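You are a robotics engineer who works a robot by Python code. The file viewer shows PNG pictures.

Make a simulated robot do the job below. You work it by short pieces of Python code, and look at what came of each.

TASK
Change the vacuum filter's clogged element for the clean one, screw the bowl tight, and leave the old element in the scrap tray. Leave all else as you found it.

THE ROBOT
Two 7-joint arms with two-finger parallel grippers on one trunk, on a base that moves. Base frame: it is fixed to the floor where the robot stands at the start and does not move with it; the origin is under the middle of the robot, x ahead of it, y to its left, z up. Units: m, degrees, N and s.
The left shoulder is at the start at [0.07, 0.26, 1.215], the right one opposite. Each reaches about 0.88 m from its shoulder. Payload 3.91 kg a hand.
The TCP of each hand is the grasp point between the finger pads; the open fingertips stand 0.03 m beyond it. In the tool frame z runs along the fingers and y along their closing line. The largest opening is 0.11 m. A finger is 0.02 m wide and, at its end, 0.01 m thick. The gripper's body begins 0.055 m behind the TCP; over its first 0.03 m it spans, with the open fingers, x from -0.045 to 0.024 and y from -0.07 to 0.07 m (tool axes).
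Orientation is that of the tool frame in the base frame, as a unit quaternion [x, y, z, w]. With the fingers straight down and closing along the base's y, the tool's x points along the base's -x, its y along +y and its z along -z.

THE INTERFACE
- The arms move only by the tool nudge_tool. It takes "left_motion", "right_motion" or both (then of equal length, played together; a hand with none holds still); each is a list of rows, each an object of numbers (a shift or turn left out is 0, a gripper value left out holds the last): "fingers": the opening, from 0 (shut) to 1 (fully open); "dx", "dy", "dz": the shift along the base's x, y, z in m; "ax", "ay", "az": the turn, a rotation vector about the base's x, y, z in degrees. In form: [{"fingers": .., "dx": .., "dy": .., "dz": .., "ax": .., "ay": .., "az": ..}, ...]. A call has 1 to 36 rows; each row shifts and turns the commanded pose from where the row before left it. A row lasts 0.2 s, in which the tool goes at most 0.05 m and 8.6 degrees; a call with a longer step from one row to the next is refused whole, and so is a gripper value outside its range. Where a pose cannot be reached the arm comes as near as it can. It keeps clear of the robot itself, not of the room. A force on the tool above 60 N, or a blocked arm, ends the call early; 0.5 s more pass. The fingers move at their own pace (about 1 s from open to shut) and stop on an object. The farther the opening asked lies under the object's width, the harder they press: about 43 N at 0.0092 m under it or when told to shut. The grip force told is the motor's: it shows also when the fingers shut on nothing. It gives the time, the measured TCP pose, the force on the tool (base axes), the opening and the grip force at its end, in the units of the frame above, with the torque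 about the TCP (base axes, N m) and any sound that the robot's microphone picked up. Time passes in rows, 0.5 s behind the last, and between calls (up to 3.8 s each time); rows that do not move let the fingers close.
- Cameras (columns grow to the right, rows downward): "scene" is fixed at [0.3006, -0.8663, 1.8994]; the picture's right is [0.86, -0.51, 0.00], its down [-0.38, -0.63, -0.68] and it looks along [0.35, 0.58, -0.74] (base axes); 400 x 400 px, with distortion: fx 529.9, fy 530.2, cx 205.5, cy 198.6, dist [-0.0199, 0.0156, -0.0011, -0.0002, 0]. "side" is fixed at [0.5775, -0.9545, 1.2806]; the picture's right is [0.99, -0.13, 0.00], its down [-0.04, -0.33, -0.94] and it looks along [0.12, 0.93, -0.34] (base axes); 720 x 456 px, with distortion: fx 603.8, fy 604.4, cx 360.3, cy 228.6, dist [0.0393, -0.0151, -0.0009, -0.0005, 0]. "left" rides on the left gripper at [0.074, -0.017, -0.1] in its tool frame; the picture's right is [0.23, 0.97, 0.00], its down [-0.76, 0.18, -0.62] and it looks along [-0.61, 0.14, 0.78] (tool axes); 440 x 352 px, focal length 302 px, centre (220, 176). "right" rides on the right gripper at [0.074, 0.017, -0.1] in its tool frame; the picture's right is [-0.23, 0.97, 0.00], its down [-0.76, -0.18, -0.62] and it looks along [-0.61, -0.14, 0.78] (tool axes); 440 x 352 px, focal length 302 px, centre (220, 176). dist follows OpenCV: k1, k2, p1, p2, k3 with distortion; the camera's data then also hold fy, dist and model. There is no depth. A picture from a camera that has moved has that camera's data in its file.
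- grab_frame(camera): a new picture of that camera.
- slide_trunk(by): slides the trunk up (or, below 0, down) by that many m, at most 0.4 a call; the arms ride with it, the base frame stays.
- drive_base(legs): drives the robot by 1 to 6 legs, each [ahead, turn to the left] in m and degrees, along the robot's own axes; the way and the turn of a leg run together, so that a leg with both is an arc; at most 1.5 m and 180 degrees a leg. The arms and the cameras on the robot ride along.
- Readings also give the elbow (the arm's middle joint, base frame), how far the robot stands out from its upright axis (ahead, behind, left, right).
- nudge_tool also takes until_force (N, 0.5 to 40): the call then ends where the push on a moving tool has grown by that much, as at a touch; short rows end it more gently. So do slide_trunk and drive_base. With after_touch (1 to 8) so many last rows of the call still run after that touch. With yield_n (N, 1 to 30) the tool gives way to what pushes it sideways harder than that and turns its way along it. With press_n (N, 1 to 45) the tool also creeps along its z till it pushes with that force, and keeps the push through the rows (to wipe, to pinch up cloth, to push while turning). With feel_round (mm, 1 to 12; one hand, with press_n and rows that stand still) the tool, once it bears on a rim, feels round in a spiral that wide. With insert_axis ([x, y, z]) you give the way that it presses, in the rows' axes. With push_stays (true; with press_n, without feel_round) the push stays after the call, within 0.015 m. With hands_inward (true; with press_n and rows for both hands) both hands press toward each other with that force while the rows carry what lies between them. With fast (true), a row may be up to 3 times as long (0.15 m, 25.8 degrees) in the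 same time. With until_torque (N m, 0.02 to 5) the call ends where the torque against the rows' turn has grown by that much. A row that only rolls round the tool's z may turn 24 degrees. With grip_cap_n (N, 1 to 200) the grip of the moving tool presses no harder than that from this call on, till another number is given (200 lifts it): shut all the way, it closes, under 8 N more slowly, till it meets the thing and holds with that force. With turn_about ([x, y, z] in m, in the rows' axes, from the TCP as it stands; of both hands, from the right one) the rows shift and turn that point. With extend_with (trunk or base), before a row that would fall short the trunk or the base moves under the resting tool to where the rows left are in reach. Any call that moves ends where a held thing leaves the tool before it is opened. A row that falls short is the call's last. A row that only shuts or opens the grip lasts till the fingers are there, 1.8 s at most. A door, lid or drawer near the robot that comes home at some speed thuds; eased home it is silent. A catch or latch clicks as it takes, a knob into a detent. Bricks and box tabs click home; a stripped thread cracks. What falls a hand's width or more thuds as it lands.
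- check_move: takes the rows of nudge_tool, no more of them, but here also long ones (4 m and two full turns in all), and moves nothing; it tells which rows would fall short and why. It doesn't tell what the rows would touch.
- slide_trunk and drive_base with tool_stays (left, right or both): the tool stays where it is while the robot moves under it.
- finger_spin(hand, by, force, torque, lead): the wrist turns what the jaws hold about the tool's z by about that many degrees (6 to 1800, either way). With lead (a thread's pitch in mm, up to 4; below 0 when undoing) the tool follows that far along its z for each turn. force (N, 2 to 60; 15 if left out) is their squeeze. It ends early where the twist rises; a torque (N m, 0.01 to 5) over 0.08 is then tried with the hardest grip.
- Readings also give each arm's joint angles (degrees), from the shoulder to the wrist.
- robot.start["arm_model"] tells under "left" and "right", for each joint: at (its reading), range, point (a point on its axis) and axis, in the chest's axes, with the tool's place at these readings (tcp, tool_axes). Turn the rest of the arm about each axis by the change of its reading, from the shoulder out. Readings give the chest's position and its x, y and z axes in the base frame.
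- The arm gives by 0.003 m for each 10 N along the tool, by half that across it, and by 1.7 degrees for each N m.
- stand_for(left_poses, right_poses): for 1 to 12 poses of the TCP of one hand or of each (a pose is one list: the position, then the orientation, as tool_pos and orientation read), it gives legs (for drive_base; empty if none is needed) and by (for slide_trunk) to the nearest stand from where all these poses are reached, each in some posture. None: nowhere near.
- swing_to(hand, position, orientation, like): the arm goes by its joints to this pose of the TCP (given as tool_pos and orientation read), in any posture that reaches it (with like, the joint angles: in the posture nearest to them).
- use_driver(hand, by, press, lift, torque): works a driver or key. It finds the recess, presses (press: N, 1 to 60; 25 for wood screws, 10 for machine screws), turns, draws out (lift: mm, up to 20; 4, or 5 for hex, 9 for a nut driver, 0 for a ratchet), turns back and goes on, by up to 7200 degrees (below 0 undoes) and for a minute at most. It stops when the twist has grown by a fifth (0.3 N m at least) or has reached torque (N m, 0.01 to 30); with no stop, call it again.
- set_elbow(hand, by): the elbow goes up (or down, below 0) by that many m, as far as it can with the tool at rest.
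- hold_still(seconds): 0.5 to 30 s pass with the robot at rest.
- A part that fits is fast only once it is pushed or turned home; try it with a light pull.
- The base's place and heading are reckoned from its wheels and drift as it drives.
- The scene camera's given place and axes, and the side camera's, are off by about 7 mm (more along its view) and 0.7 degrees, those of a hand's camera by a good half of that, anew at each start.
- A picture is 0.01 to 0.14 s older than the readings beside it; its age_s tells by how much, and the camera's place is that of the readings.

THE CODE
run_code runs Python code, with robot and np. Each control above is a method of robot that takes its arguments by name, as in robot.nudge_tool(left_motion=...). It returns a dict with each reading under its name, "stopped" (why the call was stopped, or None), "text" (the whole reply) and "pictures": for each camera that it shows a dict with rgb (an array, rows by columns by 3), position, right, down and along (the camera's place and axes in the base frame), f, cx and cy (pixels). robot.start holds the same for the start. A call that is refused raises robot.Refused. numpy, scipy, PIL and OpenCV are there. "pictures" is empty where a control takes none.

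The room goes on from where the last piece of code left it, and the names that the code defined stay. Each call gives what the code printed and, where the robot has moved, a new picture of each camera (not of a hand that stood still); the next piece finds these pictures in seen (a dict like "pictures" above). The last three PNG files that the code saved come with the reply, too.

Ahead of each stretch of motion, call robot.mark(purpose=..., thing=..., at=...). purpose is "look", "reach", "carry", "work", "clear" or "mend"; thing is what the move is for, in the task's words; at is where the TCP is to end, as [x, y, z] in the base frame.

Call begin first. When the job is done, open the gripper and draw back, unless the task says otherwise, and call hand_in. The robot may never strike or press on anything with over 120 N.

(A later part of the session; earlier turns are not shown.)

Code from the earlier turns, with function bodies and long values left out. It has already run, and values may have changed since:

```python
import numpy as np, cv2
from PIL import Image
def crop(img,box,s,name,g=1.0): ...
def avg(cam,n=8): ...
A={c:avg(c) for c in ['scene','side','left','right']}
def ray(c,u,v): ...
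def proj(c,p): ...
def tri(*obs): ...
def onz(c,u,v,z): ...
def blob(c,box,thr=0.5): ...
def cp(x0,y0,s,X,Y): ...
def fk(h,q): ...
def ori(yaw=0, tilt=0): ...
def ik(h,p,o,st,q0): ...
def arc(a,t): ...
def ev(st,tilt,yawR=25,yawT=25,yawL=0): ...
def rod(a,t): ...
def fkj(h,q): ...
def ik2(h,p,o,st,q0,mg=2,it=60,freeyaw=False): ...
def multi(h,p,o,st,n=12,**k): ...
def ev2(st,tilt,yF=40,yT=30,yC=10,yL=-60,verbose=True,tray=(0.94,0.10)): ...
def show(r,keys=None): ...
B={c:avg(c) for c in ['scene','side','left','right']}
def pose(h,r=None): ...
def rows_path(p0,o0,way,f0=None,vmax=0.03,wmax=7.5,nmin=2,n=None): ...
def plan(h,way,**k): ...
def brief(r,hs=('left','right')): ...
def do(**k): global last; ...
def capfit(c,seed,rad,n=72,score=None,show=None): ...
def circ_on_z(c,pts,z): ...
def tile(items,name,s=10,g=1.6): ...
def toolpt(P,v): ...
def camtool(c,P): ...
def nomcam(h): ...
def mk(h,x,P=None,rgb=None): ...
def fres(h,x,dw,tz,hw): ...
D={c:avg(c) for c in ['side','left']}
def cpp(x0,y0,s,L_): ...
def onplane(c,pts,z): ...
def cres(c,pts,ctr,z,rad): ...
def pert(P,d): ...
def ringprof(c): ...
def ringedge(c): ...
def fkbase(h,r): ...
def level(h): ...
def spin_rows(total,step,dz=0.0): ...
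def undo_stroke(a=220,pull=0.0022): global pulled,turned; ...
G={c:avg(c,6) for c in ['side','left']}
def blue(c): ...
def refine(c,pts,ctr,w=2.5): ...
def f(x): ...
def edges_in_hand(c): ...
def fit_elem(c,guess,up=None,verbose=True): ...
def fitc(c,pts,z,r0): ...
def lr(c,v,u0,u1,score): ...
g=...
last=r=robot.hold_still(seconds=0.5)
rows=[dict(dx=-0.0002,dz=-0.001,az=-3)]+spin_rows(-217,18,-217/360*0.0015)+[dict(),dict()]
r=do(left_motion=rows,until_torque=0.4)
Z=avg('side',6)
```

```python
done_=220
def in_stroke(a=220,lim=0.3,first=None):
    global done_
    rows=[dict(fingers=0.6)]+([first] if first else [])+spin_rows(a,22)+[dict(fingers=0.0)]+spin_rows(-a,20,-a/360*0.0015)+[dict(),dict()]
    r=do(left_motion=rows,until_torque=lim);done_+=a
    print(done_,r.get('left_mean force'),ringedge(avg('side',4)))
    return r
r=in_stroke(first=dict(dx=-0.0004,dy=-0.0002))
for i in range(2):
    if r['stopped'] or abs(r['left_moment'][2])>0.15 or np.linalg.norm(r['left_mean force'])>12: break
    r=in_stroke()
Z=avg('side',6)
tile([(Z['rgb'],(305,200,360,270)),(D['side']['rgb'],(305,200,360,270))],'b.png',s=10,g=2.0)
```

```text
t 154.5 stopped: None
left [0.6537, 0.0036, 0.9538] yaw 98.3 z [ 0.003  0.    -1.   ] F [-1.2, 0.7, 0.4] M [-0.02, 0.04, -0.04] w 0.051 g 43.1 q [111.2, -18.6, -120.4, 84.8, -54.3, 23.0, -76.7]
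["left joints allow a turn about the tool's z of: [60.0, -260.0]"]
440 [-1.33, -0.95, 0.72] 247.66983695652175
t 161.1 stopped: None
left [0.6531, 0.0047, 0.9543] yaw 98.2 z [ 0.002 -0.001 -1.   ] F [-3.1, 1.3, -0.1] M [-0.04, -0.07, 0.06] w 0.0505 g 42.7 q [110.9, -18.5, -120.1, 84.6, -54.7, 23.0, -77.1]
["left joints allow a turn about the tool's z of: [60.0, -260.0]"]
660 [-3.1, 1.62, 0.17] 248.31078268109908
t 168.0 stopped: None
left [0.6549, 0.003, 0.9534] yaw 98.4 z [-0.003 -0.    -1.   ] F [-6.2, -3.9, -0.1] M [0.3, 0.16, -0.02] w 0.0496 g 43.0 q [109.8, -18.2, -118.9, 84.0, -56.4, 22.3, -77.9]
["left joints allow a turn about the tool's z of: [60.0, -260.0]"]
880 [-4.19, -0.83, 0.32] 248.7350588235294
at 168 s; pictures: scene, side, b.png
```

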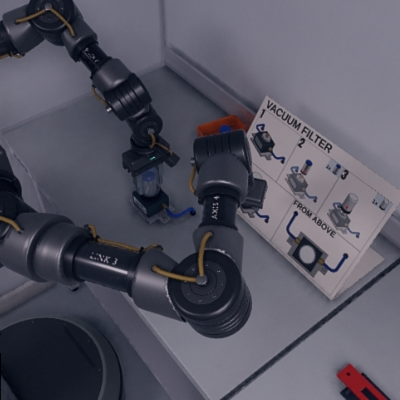

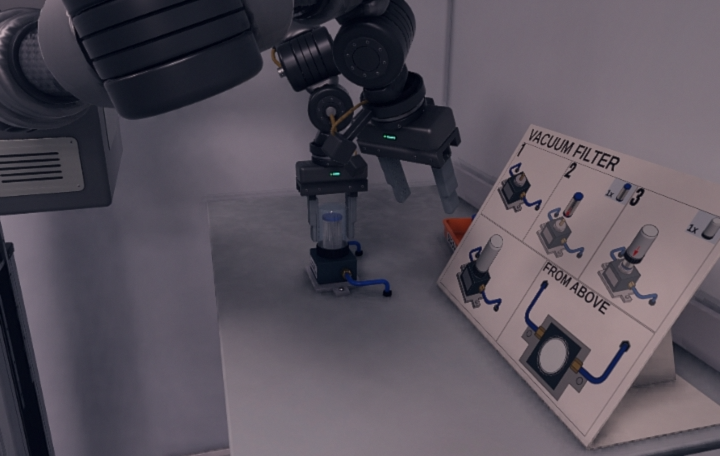

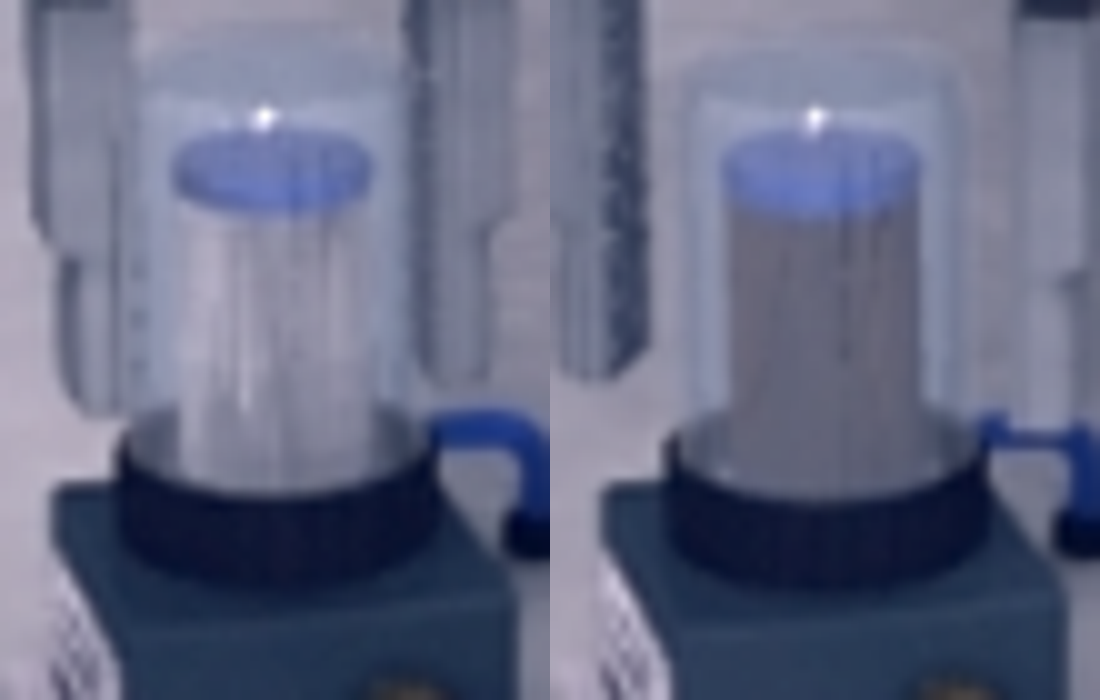

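```python
r=in_stroke(220,0.25,first=dict(dx=-0.0005))
if not r['stopped'] and abs(r['left_moment'][2])<0.12:
    rows=[dict(fingers=0.6)]+spin_rows(160,22)+[dict(fingers=0.0)]+[dict(az=-8,dz=-0.00003)]*5+[dict(az=-4,dz=-0.00002)]*20
    r=do(left_motion=rows,until_torque=0.35)
Z=avg('side',6);print(ringedge(Z))
tile([(Z['rgb'],(305,200,360,270)),(D['side']['rgb'],(305,200,360,270))],'b.png',s=10,g=2.0)
```

```text
t 175.1 stopped: stopped in row 26 (left hand): the torque grew by the amount asked; the commanded pose is now the measured one
left [0.655, 0.0028, 0.9536] yaw 120.8 z [ 0.002  0.003 -1.   ] F [-0.7, -0.4, 0.3] M [-0.01, 0.05, 0.21] w 0.0496 g 43.4 q [110.4, -18.5, -119.5, 84.3, -55.7, 22.4, -54.8]
["left joints allow a turn about the tool's z of: [60.0, -240.0]", 'stopped in row 26 (left hand): the torque grew by the amount asked; the commanded pose is now the measured one']
1100 None 249.16469754253308
249.16305372290293
at 175 s; pictures: scene, left, side, b.png
```

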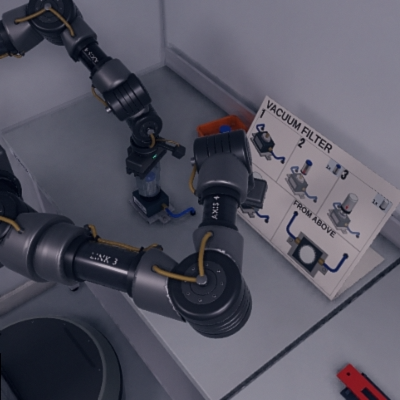

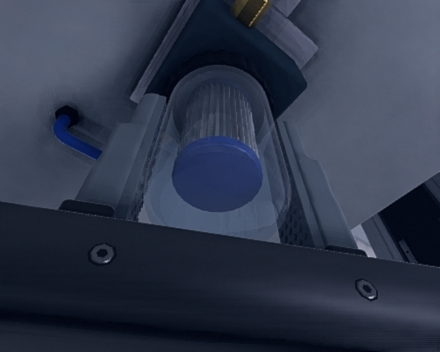

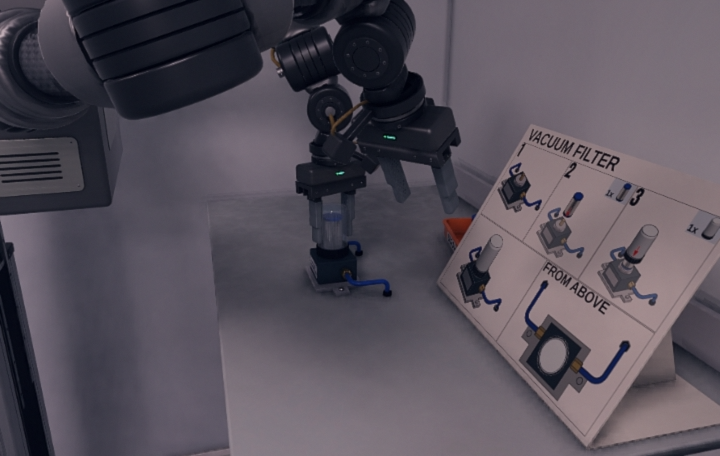

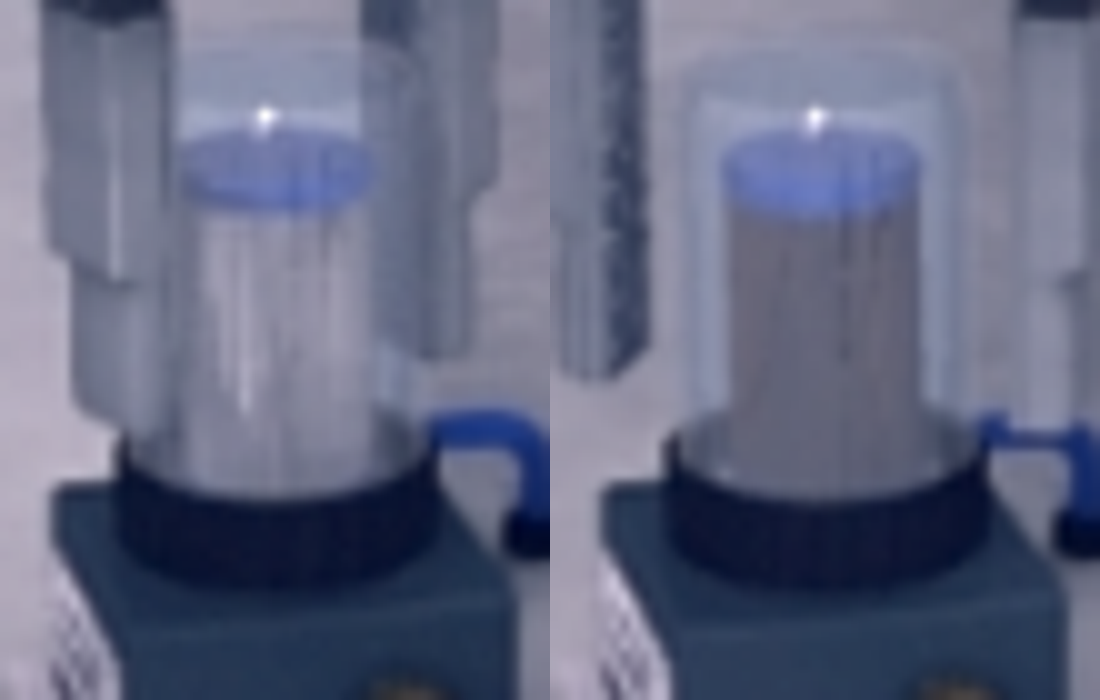

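```python
r=do(left_motion=[dict(az=-2.0)]*28,until_torque=0.3)
Z=avg('side',6);print(ringedge(Z),ringprof(Z).round(0),ringprof(D['side']).round(0))
```

```text
t 178.2 stopped: stopped in row 9 (left hand): the torque grew by the amount asked; the commanded pose is now the measured one
left [0.6549, 0.0028, 0.9535] yaw 106.8 z [ 0.004 -0.001 -1.   ] F [-0.3, 0.0, 0.7] M [-0.1, 0.01, -0.03] w 0.0496 g 42.7 q [110.7, -18.5, -119.8, 84.6, -55.1, 22.6, -68.5]
["left joints allow a turn about the tool's z of: [60.0, -250.0]", 'stopped in row 9 (left hand): the torque grew by the amount asked; the commanded pose is now the measured one']
249.20102478551001 [64. 63. 62. 60. 59. 58. 57. 55. 53. 52. 51. 38. 16.  8.  9.  9.  9.  9.  9.  9.  8. 12. 15. 18. 21. 21.] [43. 42. 42. 42. 42. 42. 42. 42. 41. 42. 41. 33. 17. 10. 10. 10. 10. 10. 10.  9.  9. 13. 16. 19. 23. 23.]
at 178 s; pictures: scene, left, side
```

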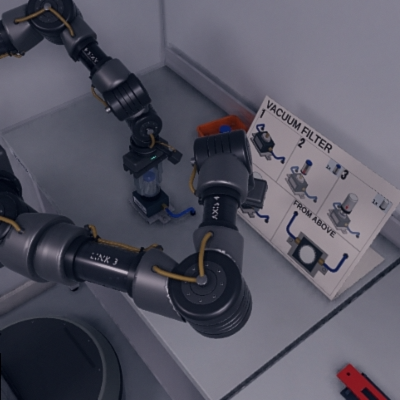

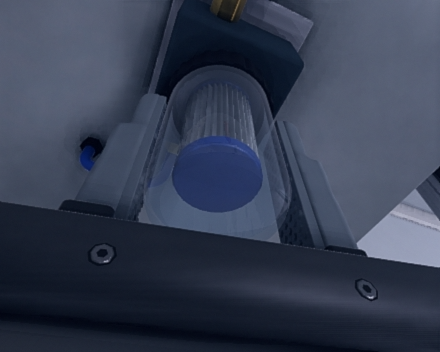

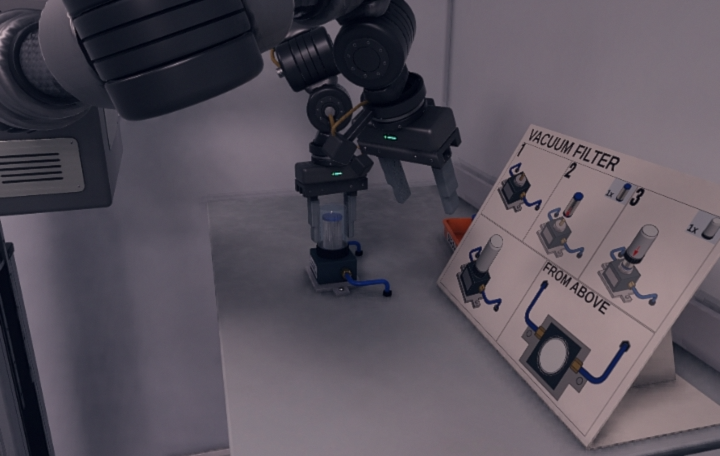

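```python
r=do(left_motion=[dict(az=-1.2)]*22+[dict(),dict()],until_torque=0.5)
Z=avg('side',6);print(ringedge(Z),ringprof(Z).round(0))
```

```text
t 179.1 stopped: stopped in row 3 (left hand): the torque grew by the amount asked; the commanded pose is now the measured one
left [0.6549, 0.0028, 0.9535] yaw 106.8 z [ 0.004 -0.001 -1.   ] F [-0.5, 1.9, 0.8] M [0.0, -0.03, 0.04] w 0.0496 g 42.7 q [110.6, -18.5, -119.8, 84.5, -55.2, 22.5, -68.6]
["left joints allow a turn about the tool's z of: [60.0, -250.0]", 'stopped in row 3 (left hand): the torque grew by the amount asked; the commanded pose is now the measured one']
249.19545311019894 [64. 63. 62. 60. 59. 58. 57. 55. 53. 53. 52. 38. 16.  8.  9.  9.  9.  9.  9.  8.  8. 12. 15. 18. 21. 21.]
at 179 s; pictures: scene, side
```

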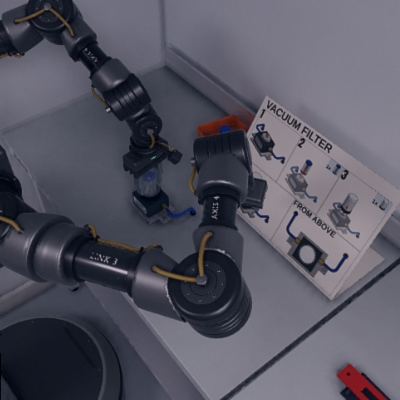

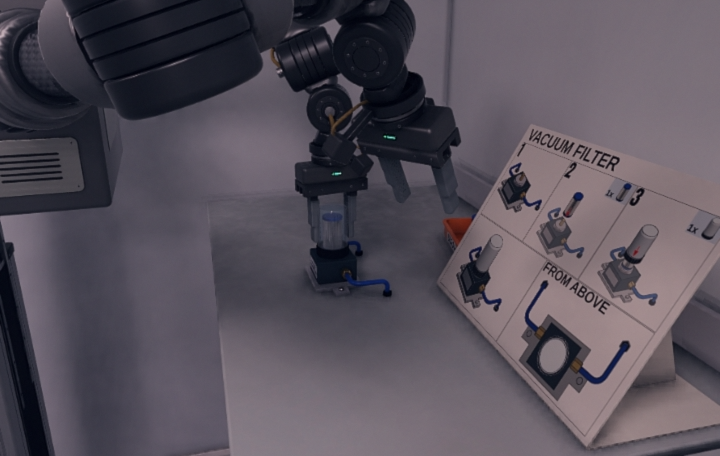

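```python
p,o=pose('left')
robot.mark(purpose='clear',thing="vacuum filter's bowl",at=[0.63,0.07,1.11])
r=do(left_motion=[dict(fingers=0.75)]+plan('left',[([p[0],p[1],1.03],o,0.9),([0.63,0.07,1.11],o,1.0)],vmax=0.03))
Fz={c:avg(c,6) for c in ['side','scene','left']}
tile([(Fz['side']['rgb'],(300,195,370,300)),(A['side']['rgb'],(300,195,370,300))],'a.png',s=8,g=1.9)
tile([(Fz['scene']['rgb'],(120,95,280,235)),(B['scene']['rgb'],(120,95,280,235))],'b.png',s=4,g=1.5)
d=np.abs(Fz['side']['rgb']-A['side']['rgb']).sum(2);Image.fromarray(np.clip(d*3,0,255).astype(np.uint8)).save('c.png')
```

```text
t 181.9 stopped: None
left [0.6302, 0.0714, 1.1088] yaw 106.8 z [ 0.004 -0.001 -1.   ] F [-0.2, 0.3, 0.1] M [-0.02, 0.0, -0.01] w 0.1101 g 0.0 q [127.4, -4.0, -109.5, 98.5, -61.9, 33.4, -69.0]
["left joints allow a turn about the tool's z of: [110.0, -240.0]"]
at 182 s; pictures: scene, left, side, a.png, b.png, c.png
```

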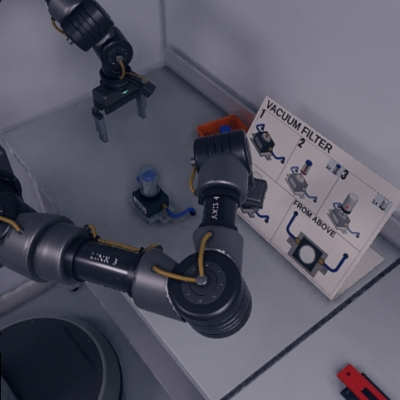

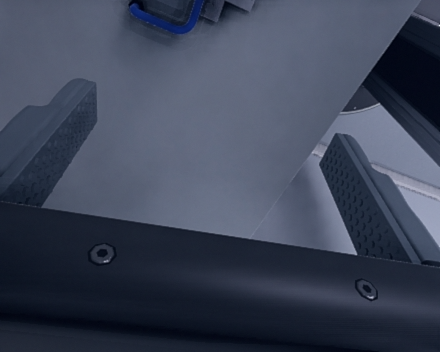

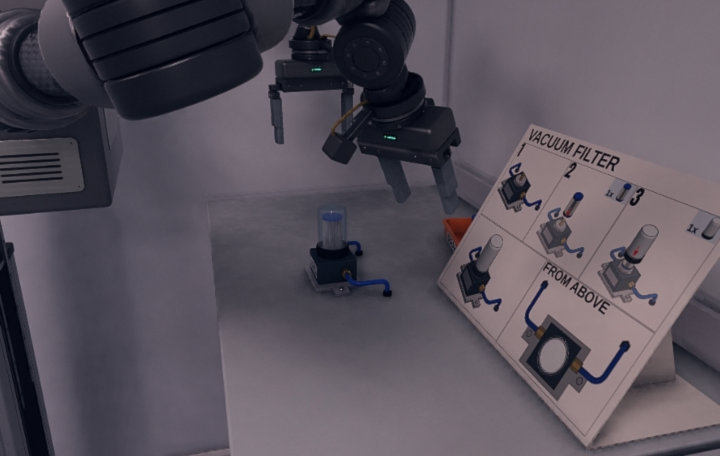

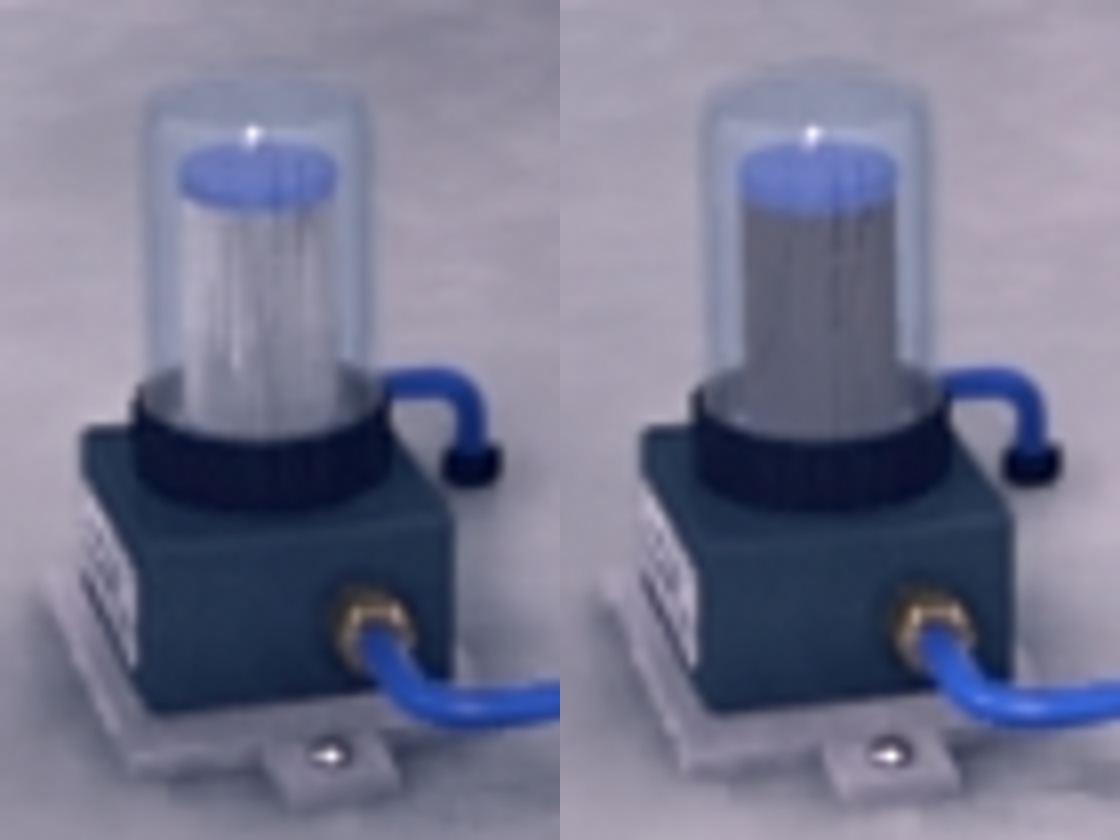

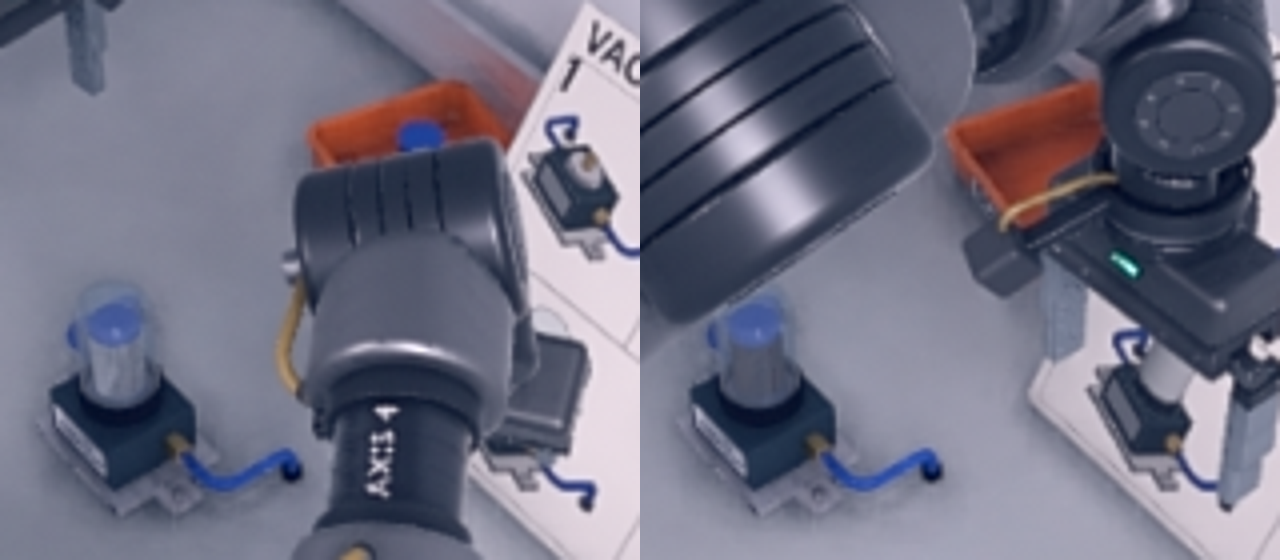

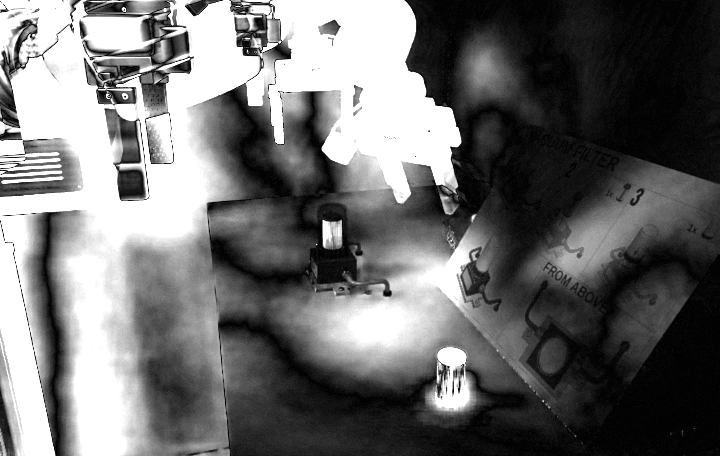

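Request:
hand_in()

```text
Handed in.
```

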